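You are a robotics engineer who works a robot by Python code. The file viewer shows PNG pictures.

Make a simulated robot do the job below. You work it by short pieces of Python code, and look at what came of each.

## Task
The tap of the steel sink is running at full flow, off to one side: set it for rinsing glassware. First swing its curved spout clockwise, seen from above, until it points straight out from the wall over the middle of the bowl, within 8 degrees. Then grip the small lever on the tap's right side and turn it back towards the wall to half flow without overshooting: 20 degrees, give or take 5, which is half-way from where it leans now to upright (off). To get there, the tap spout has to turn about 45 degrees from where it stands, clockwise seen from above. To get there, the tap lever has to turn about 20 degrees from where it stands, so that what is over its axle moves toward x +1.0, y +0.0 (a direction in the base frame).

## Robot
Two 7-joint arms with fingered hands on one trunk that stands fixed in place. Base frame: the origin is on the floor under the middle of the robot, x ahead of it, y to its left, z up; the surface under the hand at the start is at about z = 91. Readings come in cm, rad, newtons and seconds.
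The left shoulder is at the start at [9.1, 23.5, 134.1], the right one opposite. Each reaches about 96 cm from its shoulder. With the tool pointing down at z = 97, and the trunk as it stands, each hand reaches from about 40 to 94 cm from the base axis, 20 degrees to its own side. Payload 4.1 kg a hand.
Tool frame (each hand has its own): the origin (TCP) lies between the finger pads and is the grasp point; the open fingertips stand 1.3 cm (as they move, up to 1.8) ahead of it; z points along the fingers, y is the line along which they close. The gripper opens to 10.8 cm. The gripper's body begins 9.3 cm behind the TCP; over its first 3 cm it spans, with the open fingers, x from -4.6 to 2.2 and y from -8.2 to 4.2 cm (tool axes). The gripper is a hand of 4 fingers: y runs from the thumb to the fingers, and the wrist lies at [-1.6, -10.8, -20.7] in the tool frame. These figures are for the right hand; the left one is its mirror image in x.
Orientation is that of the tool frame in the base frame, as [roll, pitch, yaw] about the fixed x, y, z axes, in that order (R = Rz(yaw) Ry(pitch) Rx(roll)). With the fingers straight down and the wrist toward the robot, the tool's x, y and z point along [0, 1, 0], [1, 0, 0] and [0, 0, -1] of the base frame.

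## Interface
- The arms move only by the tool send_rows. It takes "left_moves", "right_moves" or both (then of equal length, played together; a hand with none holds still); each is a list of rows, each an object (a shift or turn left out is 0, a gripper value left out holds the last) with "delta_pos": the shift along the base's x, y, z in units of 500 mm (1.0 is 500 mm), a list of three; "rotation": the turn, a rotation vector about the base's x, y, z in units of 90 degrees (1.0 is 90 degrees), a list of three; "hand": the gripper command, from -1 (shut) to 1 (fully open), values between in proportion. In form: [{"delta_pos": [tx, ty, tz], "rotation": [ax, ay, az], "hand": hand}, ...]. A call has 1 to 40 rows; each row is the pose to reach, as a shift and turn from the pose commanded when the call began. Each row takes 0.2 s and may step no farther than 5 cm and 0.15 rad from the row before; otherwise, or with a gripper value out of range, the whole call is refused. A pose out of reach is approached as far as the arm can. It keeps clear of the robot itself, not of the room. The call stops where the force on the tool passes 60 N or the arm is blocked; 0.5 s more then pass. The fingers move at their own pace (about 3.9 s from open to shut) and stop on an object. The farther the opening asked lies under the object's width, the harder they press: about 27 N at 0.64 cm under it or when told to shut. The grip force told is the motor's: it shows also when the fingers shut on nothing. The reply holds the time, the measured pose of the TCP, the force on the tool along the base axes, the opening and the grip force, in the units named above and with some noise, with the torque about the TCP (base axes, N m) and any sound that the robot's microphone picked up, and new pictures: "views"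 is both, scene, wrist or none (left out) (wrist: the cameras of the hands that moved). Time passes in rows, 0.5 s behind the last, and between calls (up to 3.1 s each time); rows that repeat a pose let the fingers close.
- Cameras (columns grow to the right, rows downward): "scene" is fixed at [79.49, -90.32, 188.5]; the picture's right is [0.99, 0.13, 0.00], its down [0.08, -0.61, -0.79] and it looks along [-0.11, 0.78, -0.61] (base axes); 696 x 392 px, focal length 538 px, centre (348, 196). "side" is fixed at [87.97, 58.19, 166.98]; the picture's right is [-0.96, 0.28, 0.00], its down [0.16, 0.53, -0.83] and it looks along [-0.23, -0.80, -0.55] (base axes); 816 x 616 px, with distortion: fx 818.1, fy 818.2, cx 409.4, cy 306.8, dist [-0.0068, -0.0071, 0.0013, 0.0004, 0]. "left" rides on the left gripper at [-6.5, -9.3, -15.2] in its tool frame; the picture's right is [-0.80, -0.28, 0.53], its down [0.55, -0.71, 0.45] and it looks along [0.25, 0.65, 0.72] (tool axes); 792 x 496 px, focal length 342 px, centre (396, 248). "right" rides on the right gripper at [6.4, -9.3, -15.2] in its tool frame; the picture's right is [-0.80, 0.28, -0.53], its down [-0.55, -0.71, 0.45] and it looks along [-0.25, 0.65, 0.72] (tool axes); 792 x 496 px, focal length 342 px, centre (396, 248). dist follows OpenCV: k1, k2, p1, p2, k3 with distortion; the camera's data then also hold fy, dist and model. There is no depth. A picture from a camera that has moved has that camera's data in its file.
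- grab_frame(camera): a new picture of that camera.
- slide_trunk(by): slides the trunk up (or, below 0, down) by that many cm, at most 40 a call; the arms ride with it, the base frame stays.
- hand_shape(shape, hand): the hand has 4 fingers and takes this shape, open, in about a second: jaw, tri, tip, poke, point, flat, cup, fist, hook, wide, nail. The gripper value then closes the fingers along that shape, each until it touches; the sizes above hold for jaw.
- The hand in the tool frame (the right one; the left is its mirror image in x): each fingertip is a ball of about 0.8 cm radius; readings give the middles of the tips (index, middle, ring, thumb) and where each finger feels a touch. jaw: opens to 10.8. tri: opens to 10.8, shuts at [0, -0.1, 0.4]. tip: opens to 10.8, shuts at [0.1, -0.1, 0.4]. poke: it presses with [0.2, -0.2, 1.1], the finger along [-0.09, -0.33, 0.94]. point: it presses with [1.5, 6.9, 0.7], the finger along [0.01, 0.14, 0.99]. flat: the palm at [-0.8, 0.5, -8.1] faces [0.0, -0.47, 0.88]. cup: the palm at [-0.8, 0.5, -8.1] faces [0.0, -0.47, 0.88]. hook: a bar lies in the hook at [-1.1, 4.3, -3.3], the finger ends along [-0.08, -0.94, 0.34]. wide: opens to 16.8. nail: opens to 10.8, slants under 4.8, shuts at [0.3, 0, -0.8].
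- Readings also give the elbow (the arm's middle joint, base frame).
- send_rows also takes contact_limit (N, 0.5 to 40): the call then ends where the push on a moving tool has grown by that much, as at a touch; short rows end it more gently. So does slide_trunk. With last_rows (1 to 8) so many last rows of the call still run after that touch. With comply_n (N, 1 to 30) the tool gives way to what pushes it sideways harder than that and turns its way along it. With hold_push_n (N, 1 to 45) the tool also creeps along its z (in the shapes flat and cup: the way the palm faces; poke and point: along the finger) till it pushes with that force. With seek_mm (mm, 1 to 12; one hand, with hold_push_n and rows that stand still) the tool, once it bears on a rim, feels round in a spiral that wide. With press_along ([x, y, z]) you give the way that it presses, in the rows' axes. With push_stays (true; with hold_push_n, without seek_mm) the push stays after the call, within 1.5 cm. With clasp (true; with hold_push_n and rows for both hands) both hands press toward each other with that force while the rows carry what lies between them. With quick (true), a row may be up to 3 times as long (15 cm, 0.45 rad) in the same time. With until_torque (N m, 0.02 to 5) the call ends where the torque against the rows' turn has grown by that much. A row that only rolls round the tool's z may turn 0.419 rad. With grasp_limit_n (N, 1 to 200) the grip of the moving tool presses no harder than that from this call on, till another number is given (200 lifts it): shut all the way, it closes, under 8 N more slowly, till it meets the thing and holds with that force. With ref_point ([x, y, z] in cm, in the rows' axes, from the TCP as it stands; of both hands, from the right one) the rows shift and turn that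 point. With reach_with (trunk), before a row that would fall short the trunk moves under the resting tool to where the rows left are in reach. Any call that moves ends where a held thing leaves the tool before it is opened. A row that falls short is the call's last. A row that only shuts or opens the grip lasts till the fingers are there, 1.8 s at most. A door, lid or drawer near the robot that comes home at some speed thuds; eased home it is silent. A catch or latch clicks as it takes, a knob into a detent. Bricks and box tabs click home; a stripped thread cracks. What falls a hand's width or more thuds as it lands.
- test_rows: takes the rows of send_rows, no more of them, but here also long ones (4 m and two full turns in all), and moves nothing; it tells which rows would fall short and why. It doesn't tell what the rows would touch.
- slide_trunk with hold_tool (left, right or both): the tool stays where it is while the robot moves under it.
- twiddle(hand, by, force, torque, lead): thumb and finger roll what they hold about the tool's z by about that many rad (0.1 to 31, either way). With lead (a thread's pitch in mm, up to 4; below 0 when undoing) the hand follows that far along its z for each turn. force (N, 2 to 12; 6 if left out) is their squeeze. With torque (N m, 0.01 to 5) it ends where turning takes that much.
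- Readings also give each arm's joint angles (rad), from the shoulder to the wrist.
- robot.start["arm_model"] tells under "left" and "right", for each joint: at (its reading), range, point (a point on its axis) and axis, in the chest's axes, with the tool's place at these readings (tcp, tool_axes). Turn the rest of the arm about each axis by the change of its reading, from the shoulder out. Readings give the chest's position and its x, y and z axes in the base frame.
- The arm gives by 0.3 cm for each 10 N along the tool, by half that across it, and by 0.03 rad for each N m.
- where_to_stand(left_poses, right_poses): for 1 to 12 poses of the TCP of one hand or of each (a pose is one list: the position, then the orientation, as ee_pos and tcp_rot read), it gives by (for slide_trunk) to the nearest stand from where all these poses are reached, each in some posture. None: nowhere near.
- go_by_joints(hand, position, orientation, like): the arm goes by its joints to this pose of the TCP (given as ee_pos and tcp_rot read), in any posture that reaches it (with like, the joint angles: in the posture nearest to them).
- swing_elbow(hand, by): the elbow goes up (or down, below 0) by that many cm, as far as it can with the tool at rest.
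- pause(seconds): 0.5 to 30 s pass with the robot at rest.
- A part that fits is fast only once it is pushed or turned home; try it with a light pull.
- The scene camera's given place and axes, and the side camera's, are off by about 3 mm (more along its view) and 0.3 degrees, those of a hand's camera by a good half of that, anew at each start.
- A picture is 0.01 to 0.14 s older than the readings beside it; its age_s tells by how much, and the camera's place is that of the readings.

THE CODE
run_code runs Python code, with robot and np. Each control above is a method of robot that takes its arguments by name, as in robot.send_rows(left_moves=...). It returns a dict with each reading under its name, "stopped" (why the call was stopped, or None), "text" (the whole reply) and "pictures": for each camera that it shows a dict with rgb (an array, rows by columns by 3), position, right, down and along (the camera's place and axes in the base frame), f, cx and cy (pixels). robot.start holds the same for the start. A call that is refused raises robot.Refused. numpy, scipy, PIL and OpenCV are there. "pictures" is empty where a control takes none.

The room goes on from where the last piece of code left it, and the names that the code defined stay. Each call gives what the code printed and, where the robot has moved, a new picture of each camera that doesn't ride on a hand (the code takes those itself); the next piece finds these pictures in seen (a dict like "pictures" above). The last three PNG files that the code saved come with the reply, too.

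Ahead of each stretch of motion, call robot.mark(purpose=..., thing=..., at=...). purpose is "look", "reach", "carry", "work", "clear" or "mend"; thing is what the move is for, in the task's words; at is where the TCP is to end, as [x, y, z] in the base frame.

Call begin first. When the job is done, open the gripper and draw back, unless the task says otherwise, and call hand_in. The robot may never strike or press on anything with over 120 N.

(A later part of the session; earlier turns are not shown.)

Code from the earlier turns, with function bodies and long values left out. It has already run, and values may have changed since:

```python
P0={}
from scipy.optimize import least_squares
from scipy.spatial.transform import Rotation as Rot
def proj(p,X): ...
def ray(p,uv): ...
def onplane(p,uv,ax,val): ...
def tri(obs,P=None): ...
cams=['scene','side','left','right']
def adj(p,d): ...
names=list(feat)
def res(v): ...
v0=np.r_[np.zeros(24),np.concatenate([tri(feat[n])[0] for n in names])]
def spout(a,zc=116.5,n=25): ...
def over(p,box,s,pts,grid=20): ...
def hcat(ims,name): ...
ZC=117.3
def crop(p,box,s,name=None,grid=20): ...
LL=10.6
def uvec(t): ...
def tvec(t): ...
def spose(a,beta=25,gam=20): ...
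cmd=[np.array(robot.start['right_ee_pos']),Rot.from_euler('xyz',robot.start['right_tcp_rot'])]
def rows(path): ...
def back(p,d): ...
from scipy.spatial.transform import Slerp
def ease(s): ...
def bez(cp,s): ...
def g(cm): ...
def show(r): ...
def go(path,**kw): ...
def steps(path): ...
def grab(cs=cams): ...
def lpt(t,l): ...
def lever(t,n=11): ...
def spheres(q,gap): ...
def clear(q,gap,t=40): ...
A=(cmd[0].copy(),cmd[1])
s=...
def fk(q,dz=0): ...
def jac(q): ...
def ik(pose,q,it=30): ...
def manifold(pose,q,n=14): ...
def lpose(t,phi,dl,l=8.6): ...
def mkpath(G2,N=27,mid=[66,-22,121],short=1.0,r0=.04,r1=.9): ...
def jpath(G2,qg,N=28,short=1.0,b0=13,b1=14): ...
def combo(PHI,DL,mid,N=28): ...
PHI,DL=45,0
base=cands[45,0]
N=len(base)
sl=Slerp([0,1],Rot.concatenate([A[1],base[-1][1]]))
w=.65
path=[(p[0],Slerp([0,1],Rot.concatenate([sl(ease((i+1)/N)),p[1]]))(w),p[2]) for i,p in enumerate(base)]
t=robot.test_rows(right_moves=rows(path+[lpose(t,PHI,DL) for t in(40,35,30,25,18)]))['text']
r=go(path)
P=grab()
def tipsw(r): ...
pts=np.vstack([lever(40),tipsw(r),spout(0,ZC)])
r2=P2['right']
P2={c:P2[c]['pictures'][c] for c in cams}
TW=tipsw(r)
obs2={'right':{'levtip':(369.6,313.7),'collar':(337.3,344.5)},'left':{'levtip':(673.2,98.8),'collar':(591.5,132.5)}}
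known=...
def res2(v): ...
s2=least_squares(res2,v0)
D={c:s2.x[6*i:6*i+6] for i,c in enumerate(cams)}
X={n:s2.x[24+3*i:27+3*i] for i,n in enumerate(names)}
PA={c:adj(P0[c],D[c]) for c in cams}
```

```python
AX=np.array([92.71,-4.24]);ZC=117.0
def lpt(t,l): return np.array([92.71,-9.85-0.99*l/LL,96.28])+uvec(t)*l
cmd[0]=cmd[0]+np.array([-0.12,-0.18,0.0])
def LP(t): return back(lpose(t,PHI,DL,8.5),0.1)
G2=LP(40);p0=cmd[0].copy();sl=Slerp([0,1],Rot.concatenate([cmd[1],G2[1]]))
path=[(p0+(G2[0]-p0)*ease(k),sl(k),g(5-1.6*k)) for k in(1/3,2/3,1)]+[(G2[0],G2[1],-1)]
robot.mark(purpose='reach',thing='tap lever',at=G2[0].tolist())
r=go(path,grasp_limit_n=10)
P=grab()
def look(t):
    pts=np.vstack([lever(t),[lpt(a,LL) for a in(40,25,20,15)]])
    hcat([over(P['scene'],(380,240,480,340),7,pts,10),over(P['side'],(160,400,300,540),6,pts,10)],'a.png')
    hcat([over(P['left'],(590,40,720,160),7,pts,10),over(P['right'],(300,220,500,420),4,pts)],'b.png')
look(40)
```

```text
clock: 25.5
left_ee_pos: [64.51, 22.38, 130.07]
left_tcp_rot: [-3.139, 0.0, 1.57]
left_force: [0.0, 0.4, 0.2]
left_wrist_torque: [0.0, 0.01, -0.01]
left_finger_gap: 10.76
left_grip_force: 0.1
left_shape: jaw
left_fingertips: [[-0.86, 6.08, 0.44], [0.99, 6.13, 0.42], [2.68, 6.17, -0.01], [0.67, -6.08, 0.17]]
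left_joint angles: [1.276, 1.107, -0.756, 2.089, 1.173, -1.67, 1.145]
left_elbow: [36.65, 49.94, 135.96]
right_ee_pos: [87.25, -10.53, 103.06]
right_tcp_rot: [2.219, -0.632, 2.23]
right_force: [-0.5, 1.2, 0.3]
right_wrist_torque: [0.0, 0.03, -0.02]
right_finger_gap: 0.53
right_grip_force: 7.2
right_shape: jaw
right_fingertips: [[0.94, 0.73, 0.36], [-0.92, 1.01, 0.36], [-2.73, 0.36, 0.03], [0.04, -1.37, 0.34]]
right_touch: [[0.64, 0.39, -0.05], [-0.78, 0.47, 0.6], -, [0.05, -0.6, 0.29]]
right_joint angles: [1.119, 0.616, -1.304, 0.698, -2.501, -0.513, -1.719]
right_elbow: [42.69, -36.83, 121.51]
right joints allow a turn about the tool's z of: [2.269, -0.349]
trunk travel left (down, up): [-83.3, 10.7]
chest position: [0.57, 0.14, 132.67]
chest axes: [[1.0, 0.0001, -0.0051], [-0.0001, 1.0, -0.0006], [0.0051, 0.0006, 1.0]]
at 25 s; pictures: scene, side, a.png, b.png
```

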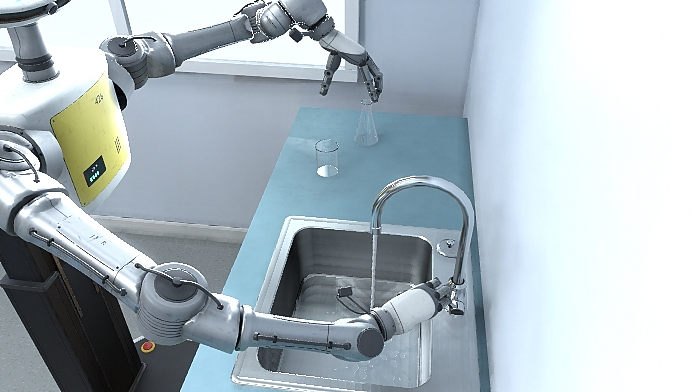

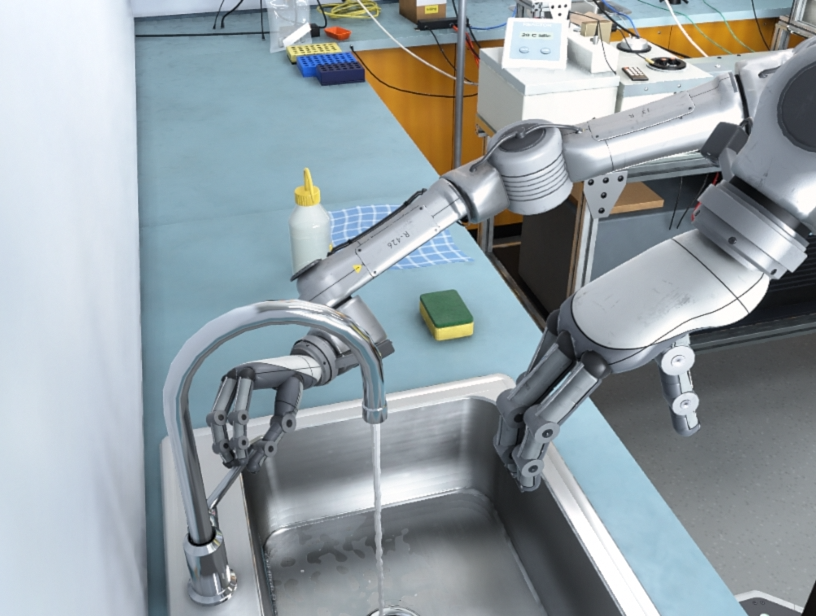

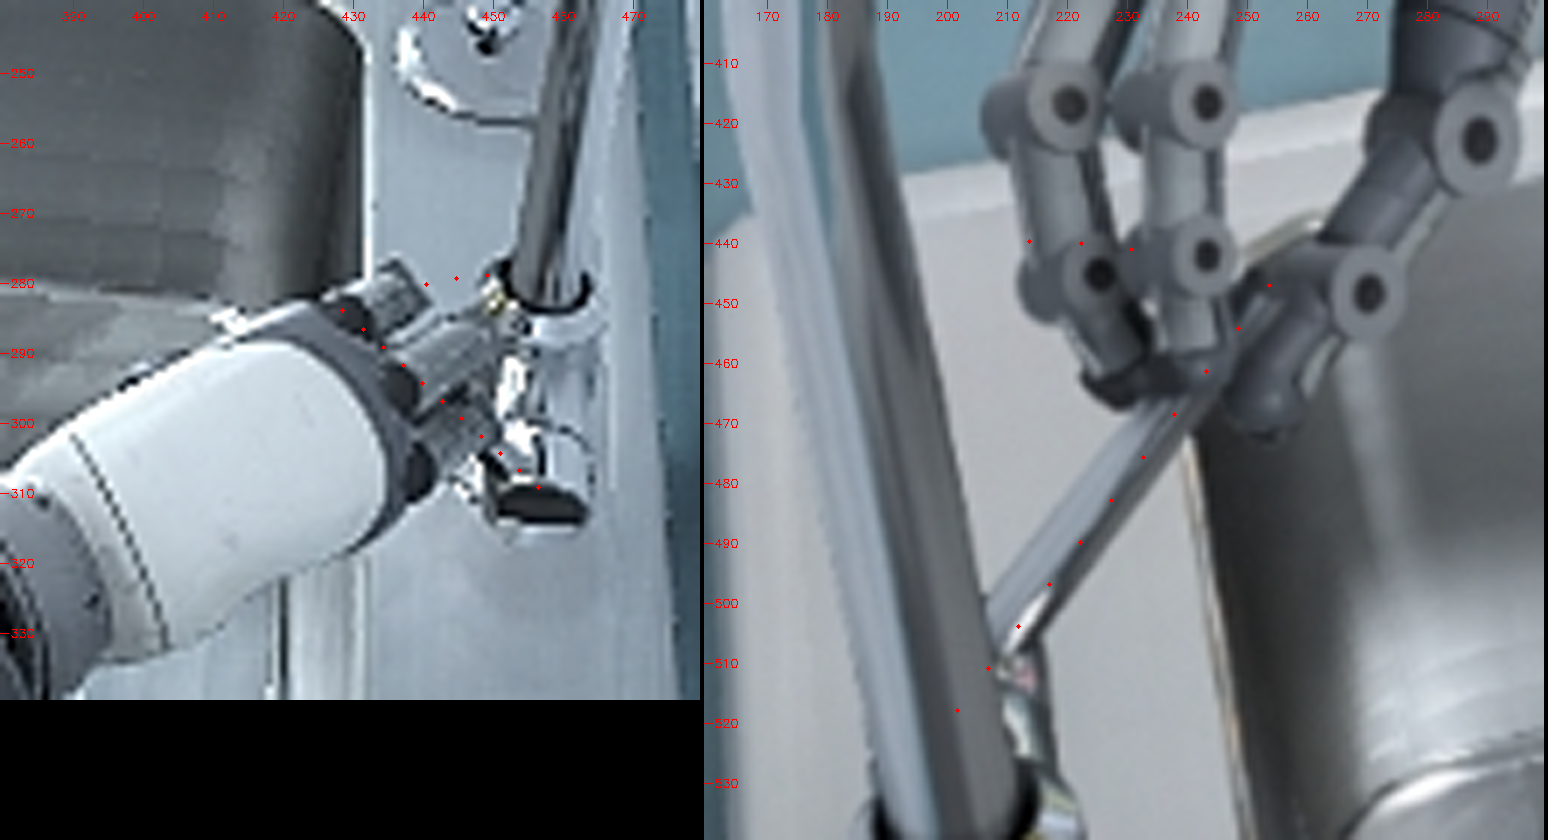

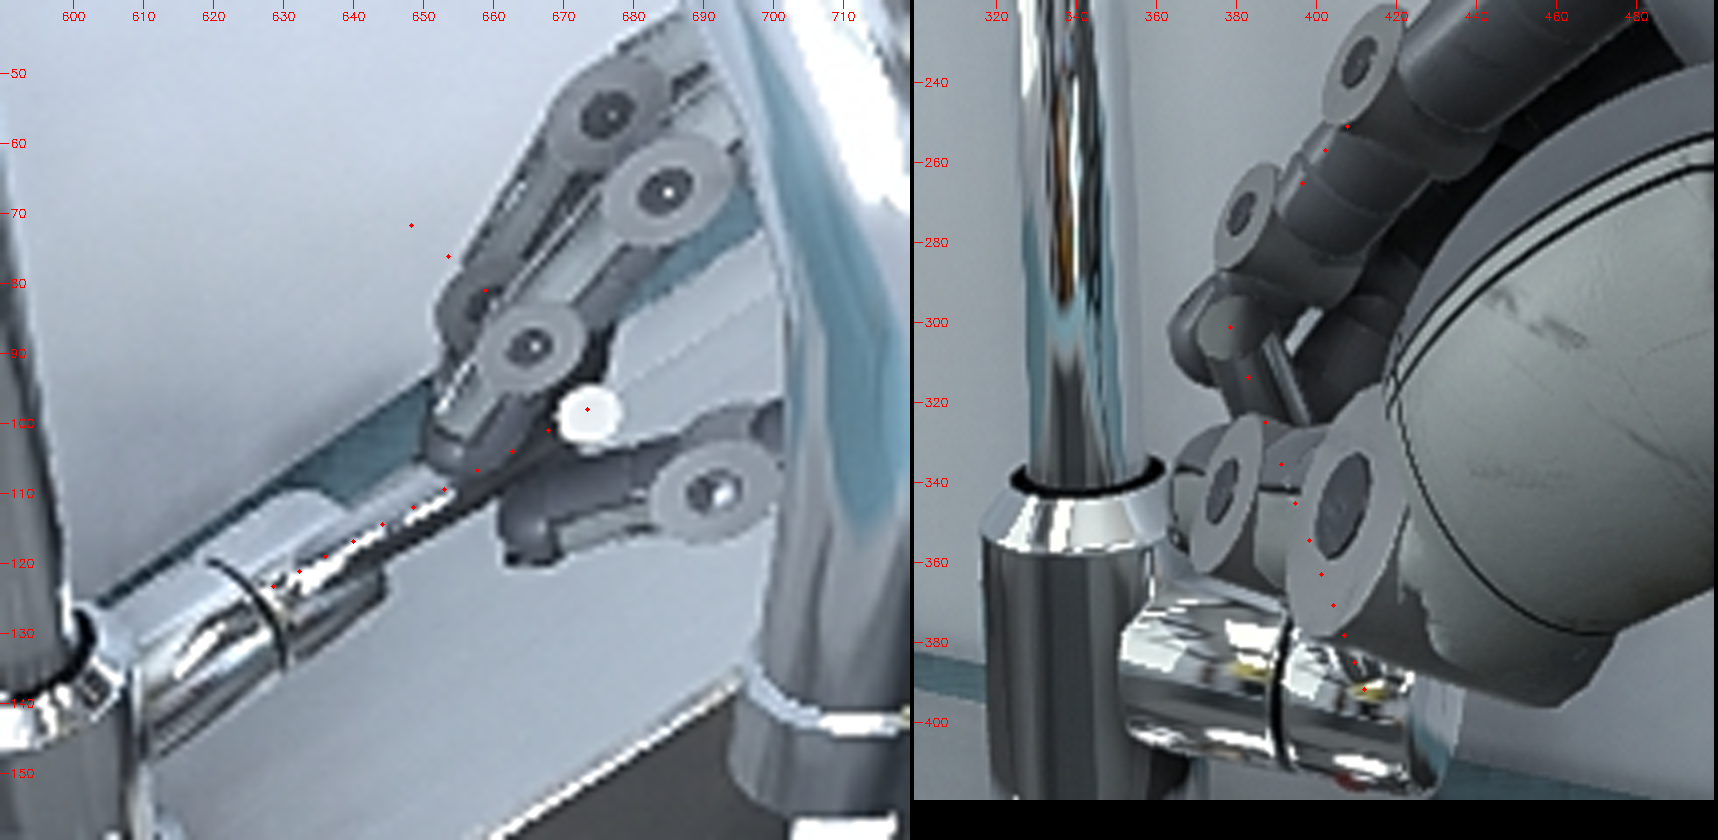

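```python
piv=lpt(0,0);B=(cmd[0].copy(),cmd[1])
def turned(d):
    R=Rot.from_rotvec([0,np.radians(d),0]);return (piv+R.apply(B[0]-piv),R*B[1])
N=12;path=[turned(20*ease(i/N)) for i in range(1,N+1)]
print(path[-1][0],LP(20)[0])
t=robot.test_rows(right_moves=rows(path))['text'];assert t.startswith('every row'),t
robot.mark(purpose='work',thing='tap lever',at=path[-1][0].tolist())
r=go(path)
P=grab();look(20)
```

```text
[ 89.78 -10.72 104.33] [ 89.78 -10.72 104.33]
clock: 28.4
left_ee_pos: [64.34, 22.57, 130.05]
left_tcp_rot: [-3.141, 0.0, 1.569]
left_force: [-0.8, 0.2, -0.1]
left_wrist_torque: [0.0, 0.03, -0.02]
left_finger_gap: 10.76
left_grip_force: 0.1
left_shape: jaw
left_fingertips: [[-0.86, 6.08, 0.44], [0.99, 6.13, 0.42], [2.68, 6.17, -0.01], [0.67, -6.08, 0.17]]
left_joint angles: [1.276, 1.107, -0.756, 2.089, 1.173, -1.67, 1.145]
left_elbow: [36.21, 50.31, 136.08]
right_ee_pos: [89.88, -10.67, 104.48]
right_tcp_rot: [2.625, -0.809, 1.964]
right_force: [-3.9, 2.2, -0.4]
right_wrist_torque: [-0.01, -0.05, 0.01]
right_finger_gap: 0.51
right_grip_force: 9.9
right_shape: jaw
right_fingertips: [[0.94, 0.73, 0.36], [-1.03, 0.95, 0.35], [-2.73, 0.36, 0.03], [0.04, -1.37, 0.34]]
right_touch: [[0.54, 0.29, 0.07], [-0.89, 0.4, 0.54], -, [0.05, -0.73, 0.22]]
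right_joint angles: [1.395, 0.538, -1.82, 0.539, -2.555, -0.482, -0.998]
right_elbow: [46.13, -31.68, 129.25]
right joints allow a turn about the tool's z of: [0.698, -0.175]
trunk travel left (down, up): [-83.3, 10.7]
chest position: [0.6, 0.14, 132.68]
chest axes: [[1.0, 0.0, -0.0046], [0.0, 1.0, -0.0008], [0.0046, 0.0008, 1.0]]
at 28 s; pictures: scene, side, a.png, b.png
```

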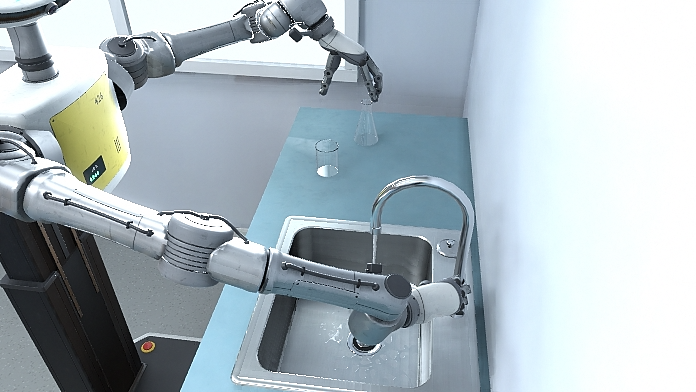

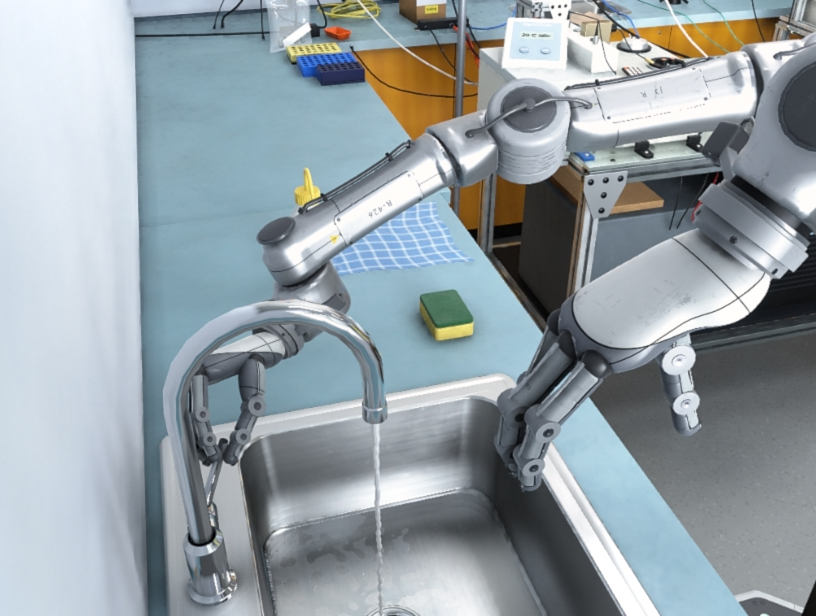

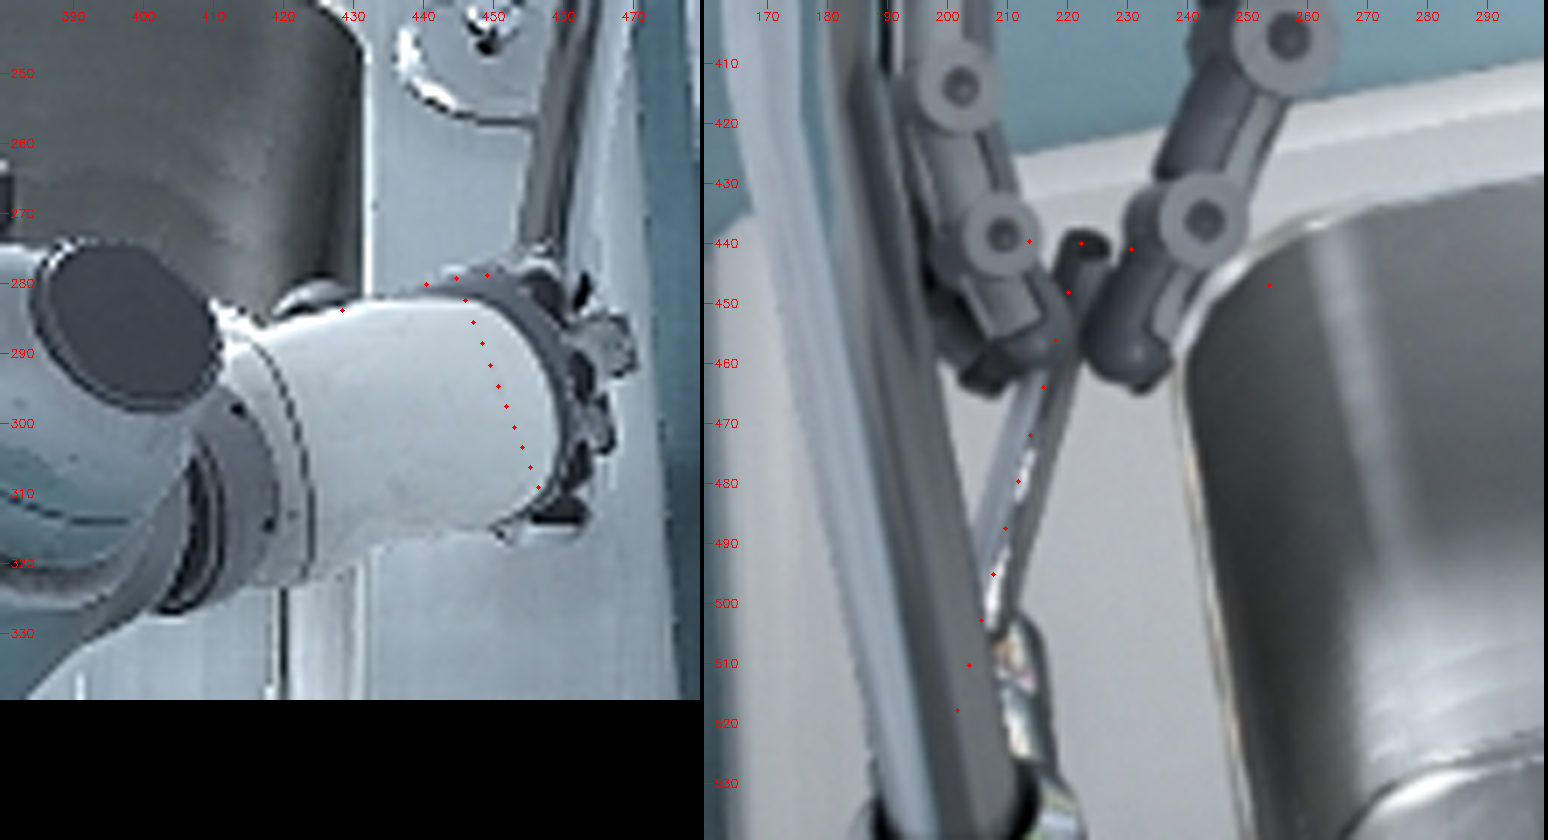

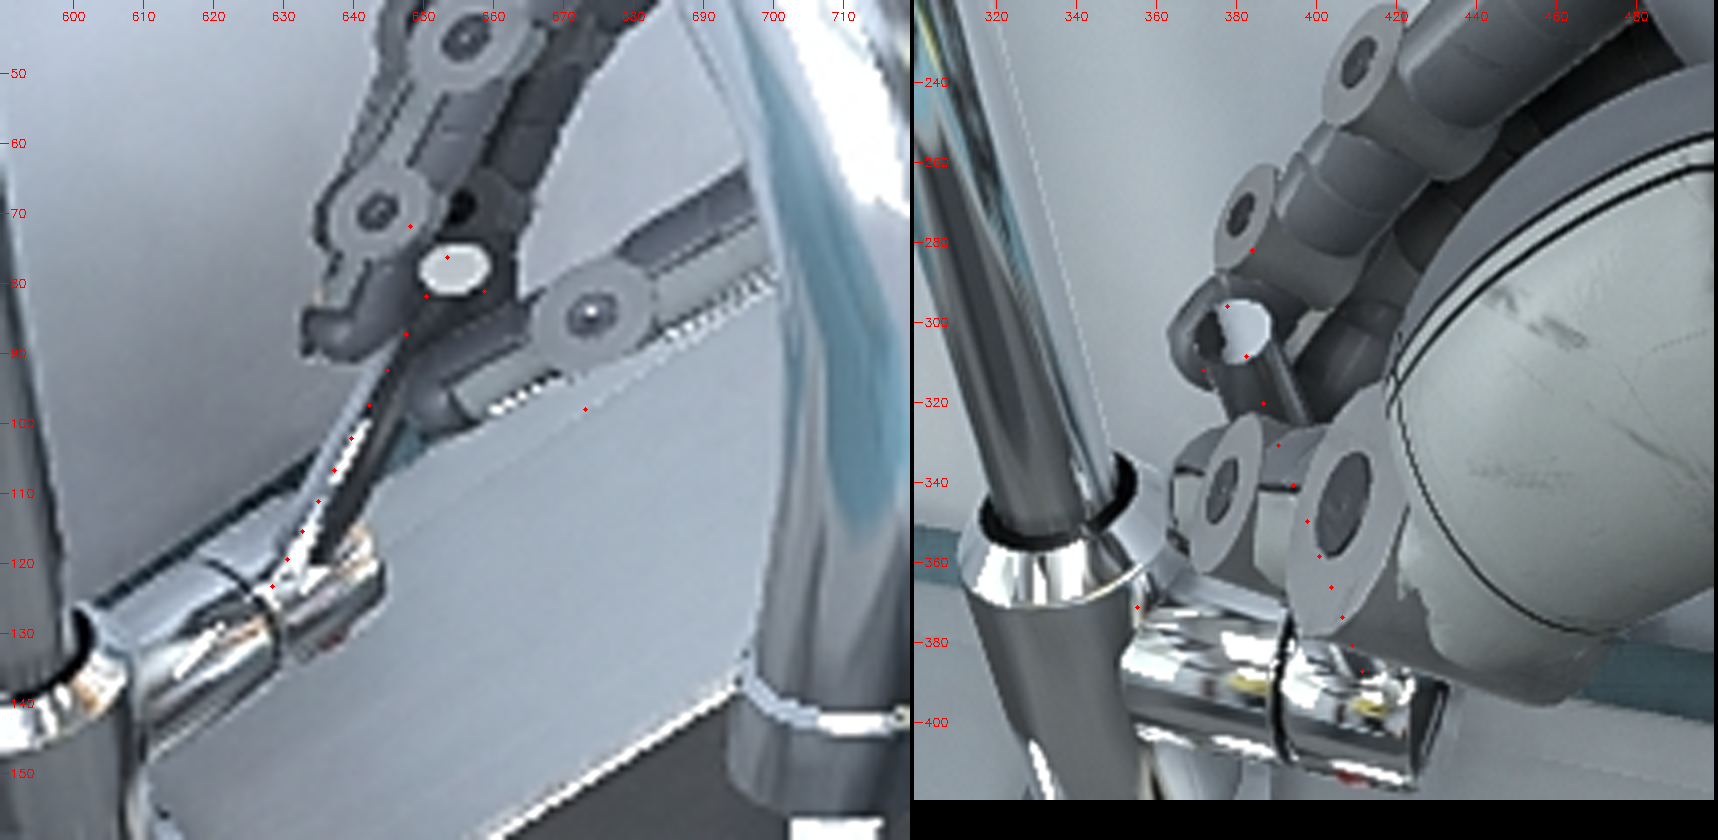

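```python
B=(cmd[0].copy(),cmd[1]);END=np.array([75,-24,119.])
N=14
path=[(bez([B[0],back(B,9)[0],END],ease(i/N)),B[1],g(4.5+4*np.clip((i/N-.3)/.7,0,1))) for i in range(1,N+1)]
cl=np.array([clear(p,(p[2]+1)*5.4,20.5) for p in path]);print(cl.min(0),steps(path))
t=robot.test_rows(right_moves=rows(path))['text'];print(t);assert t.startswith('every row') and cl.min()>1.3
robot.mark(purpose='clear',thing='tap lever',at=END.tolist())
r=go([(B[0],B[1],g(4.5))]+path)
P=grab()
pts=np.vstack([[lpt(a,LL) for a in(40,25,20,15,0)],spout(0,ZC),spout(8,ZC)[-1:],spout(-8,ZC)[-1:]])
hcat([over(P['scene'],(360,165,485,325),6,pts,10),over(P['side'],(150,290,400,560),4,pts)],'a.png')
hcat([over(P['left'],(570,30,760,190),5,pts,10)],'b.png')
```

```text
[ 3.88 11.68  1.65  4.31 10.37] (np.float64(2.8043489131966113), 0.0)
every row is in reach
right fingertips at the last pose, as now bent (base frame): [[75.6, -23.1, 119.8], [76.3, -24.3, 118.5], [76.1, -25.7, 117.3], [73.9, -23.7, 118.5]]
clock: 34.0
left_ee_pos: [64.51, 22.35, 130.04]
left_tcp_rot: [-3.139, -0.001, 1.569]
left_force: [0.3, 0.2, 0.3]
left_wrist_torque: [0.0, -0.03, 0.01]
left_finger_gap: 10.76
left_grip_force: 0.0
left_shape: jaw
left_fingertips: [[-0.86, 6.08, 0.44], [0.99, 6.13, 0.42], [2.68, 6.17, -0.01], [0.67, -6.08, 0.17]]
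left_joint angles: [1.276, 1.105, -0.756, 2.087, 1.173, -1.669, 1.145]
left_elbow: [36.21, 50.31, 136.08]
right_ee_pos: [75.08, -24.07, 119.14]
right_tcp_rot: [2.625, -0.809, 1.964]
right_force: [0.1, 0.5, -0.6]
right_wrist_torque: [0.0, -0.02, -0.01]
right_finger_gap: 8.8
right_grip_force: 0.2
right_shape: jaw
right_fingertips: [[0.92, 5.01, 0.51], [-0.93, 5.07, 0.46], [-2.81, 5.06, 0.0], [-0.53, -5.02, 0.29]]
right_joint angles: [1.662, 1.25, -1.936, 1.456, -2.393, -0.323, -1.197]
right_elbow: [33.8, -51.05, 144.71]
right joints allow a turn about the tool's z of: [0.698, -1.745]
trunk travel left (down, up): [-83.3, 10.7]
chest position: [0.5, -0.16, 132.63]
chest axes: [[1.0, 0.0, -0.0045], [0.0, 1.0, 0.0003], [0.0045, -0.0003, 1.0]]
at 34 s; pictures: scene, side, a.png, b.png
```

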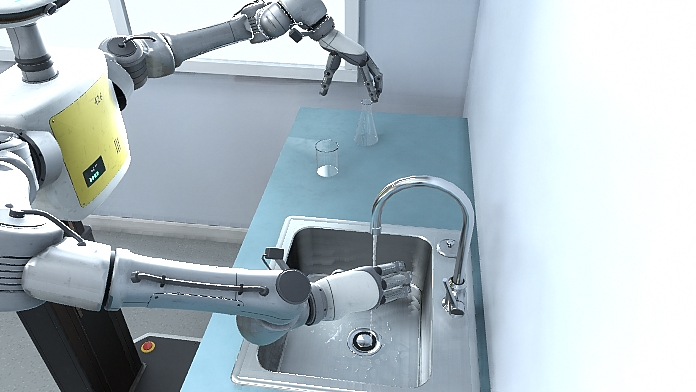

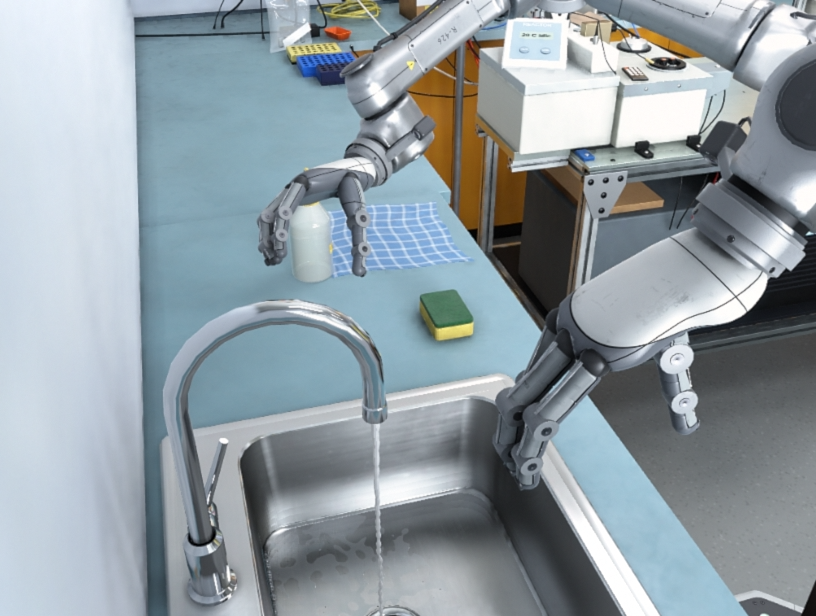

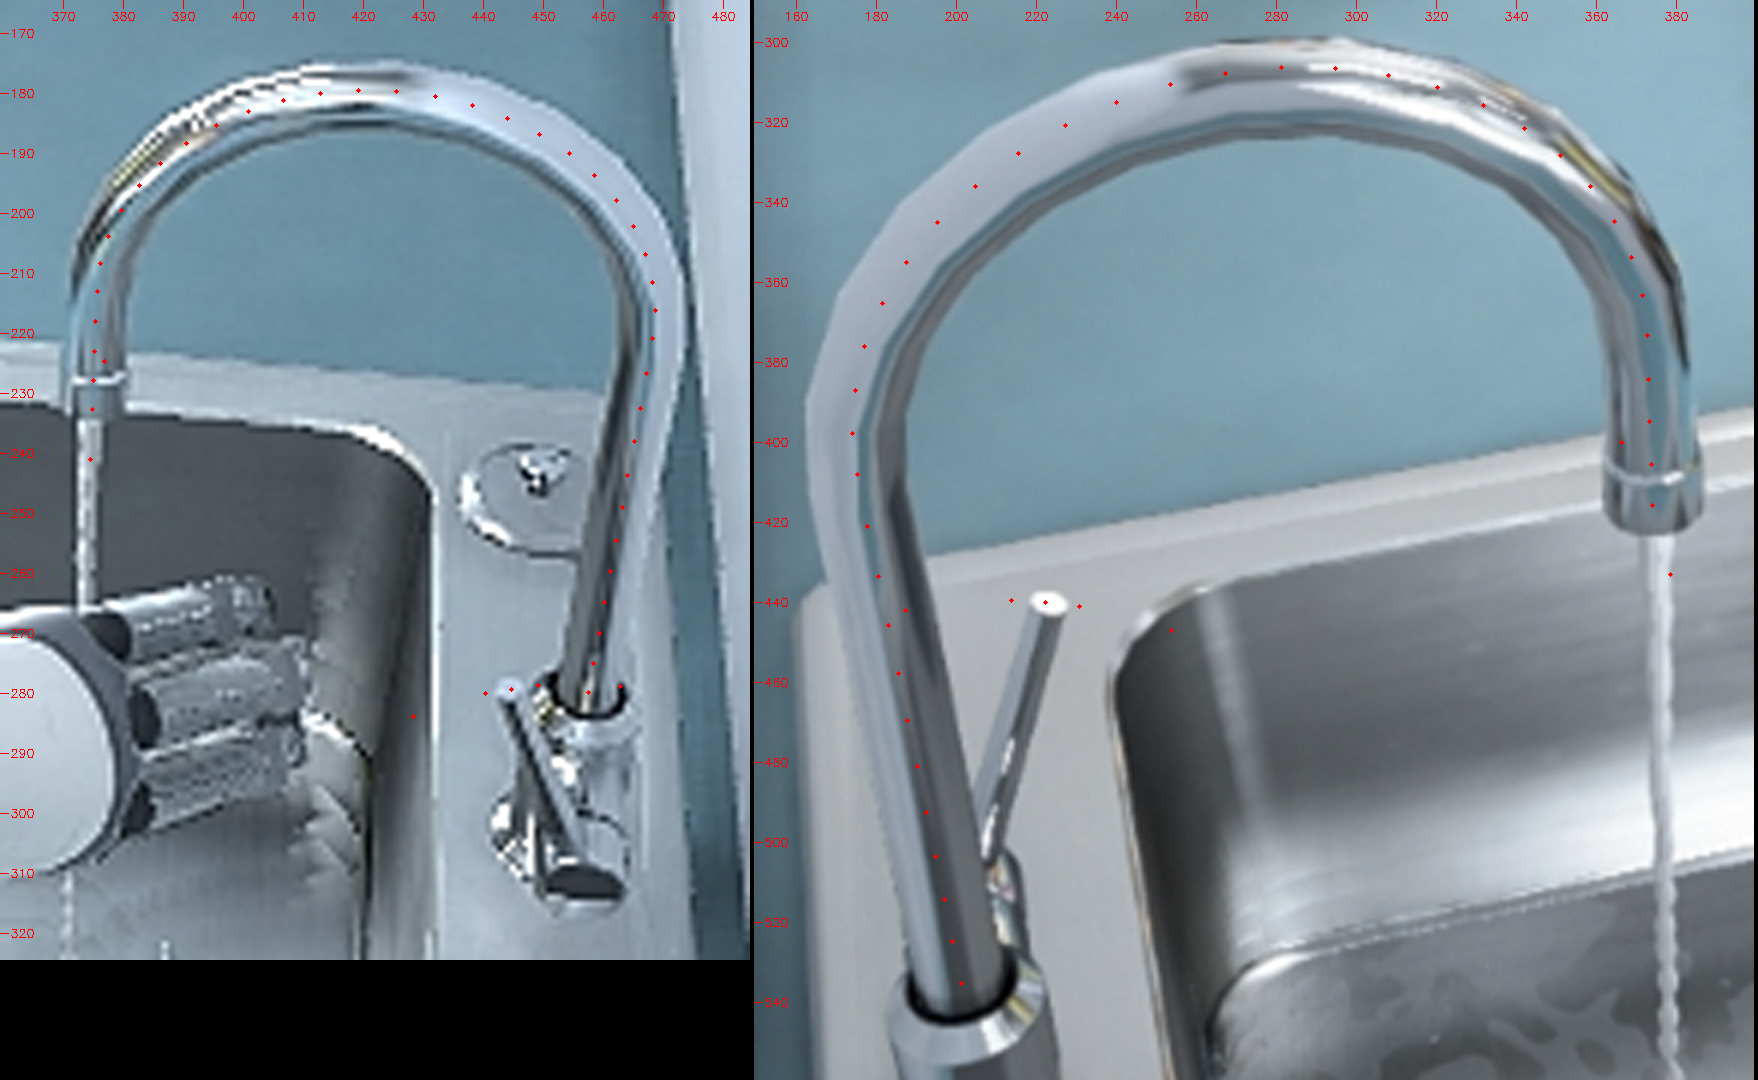

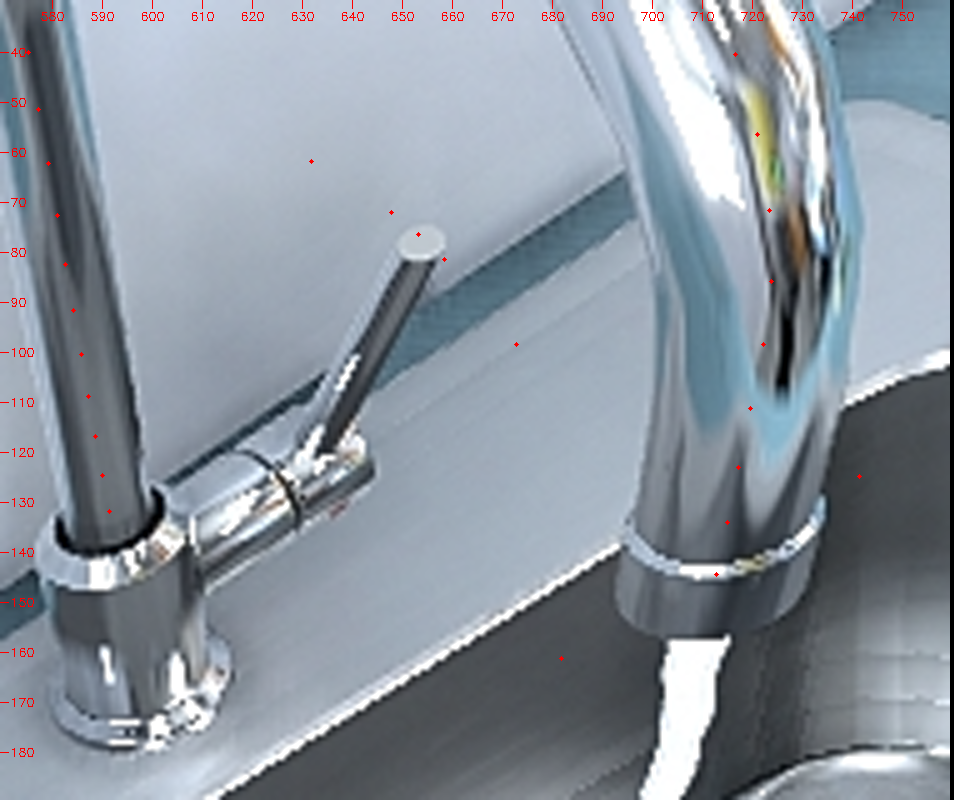

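Request:
hand_in()

```text
Handed in.
```

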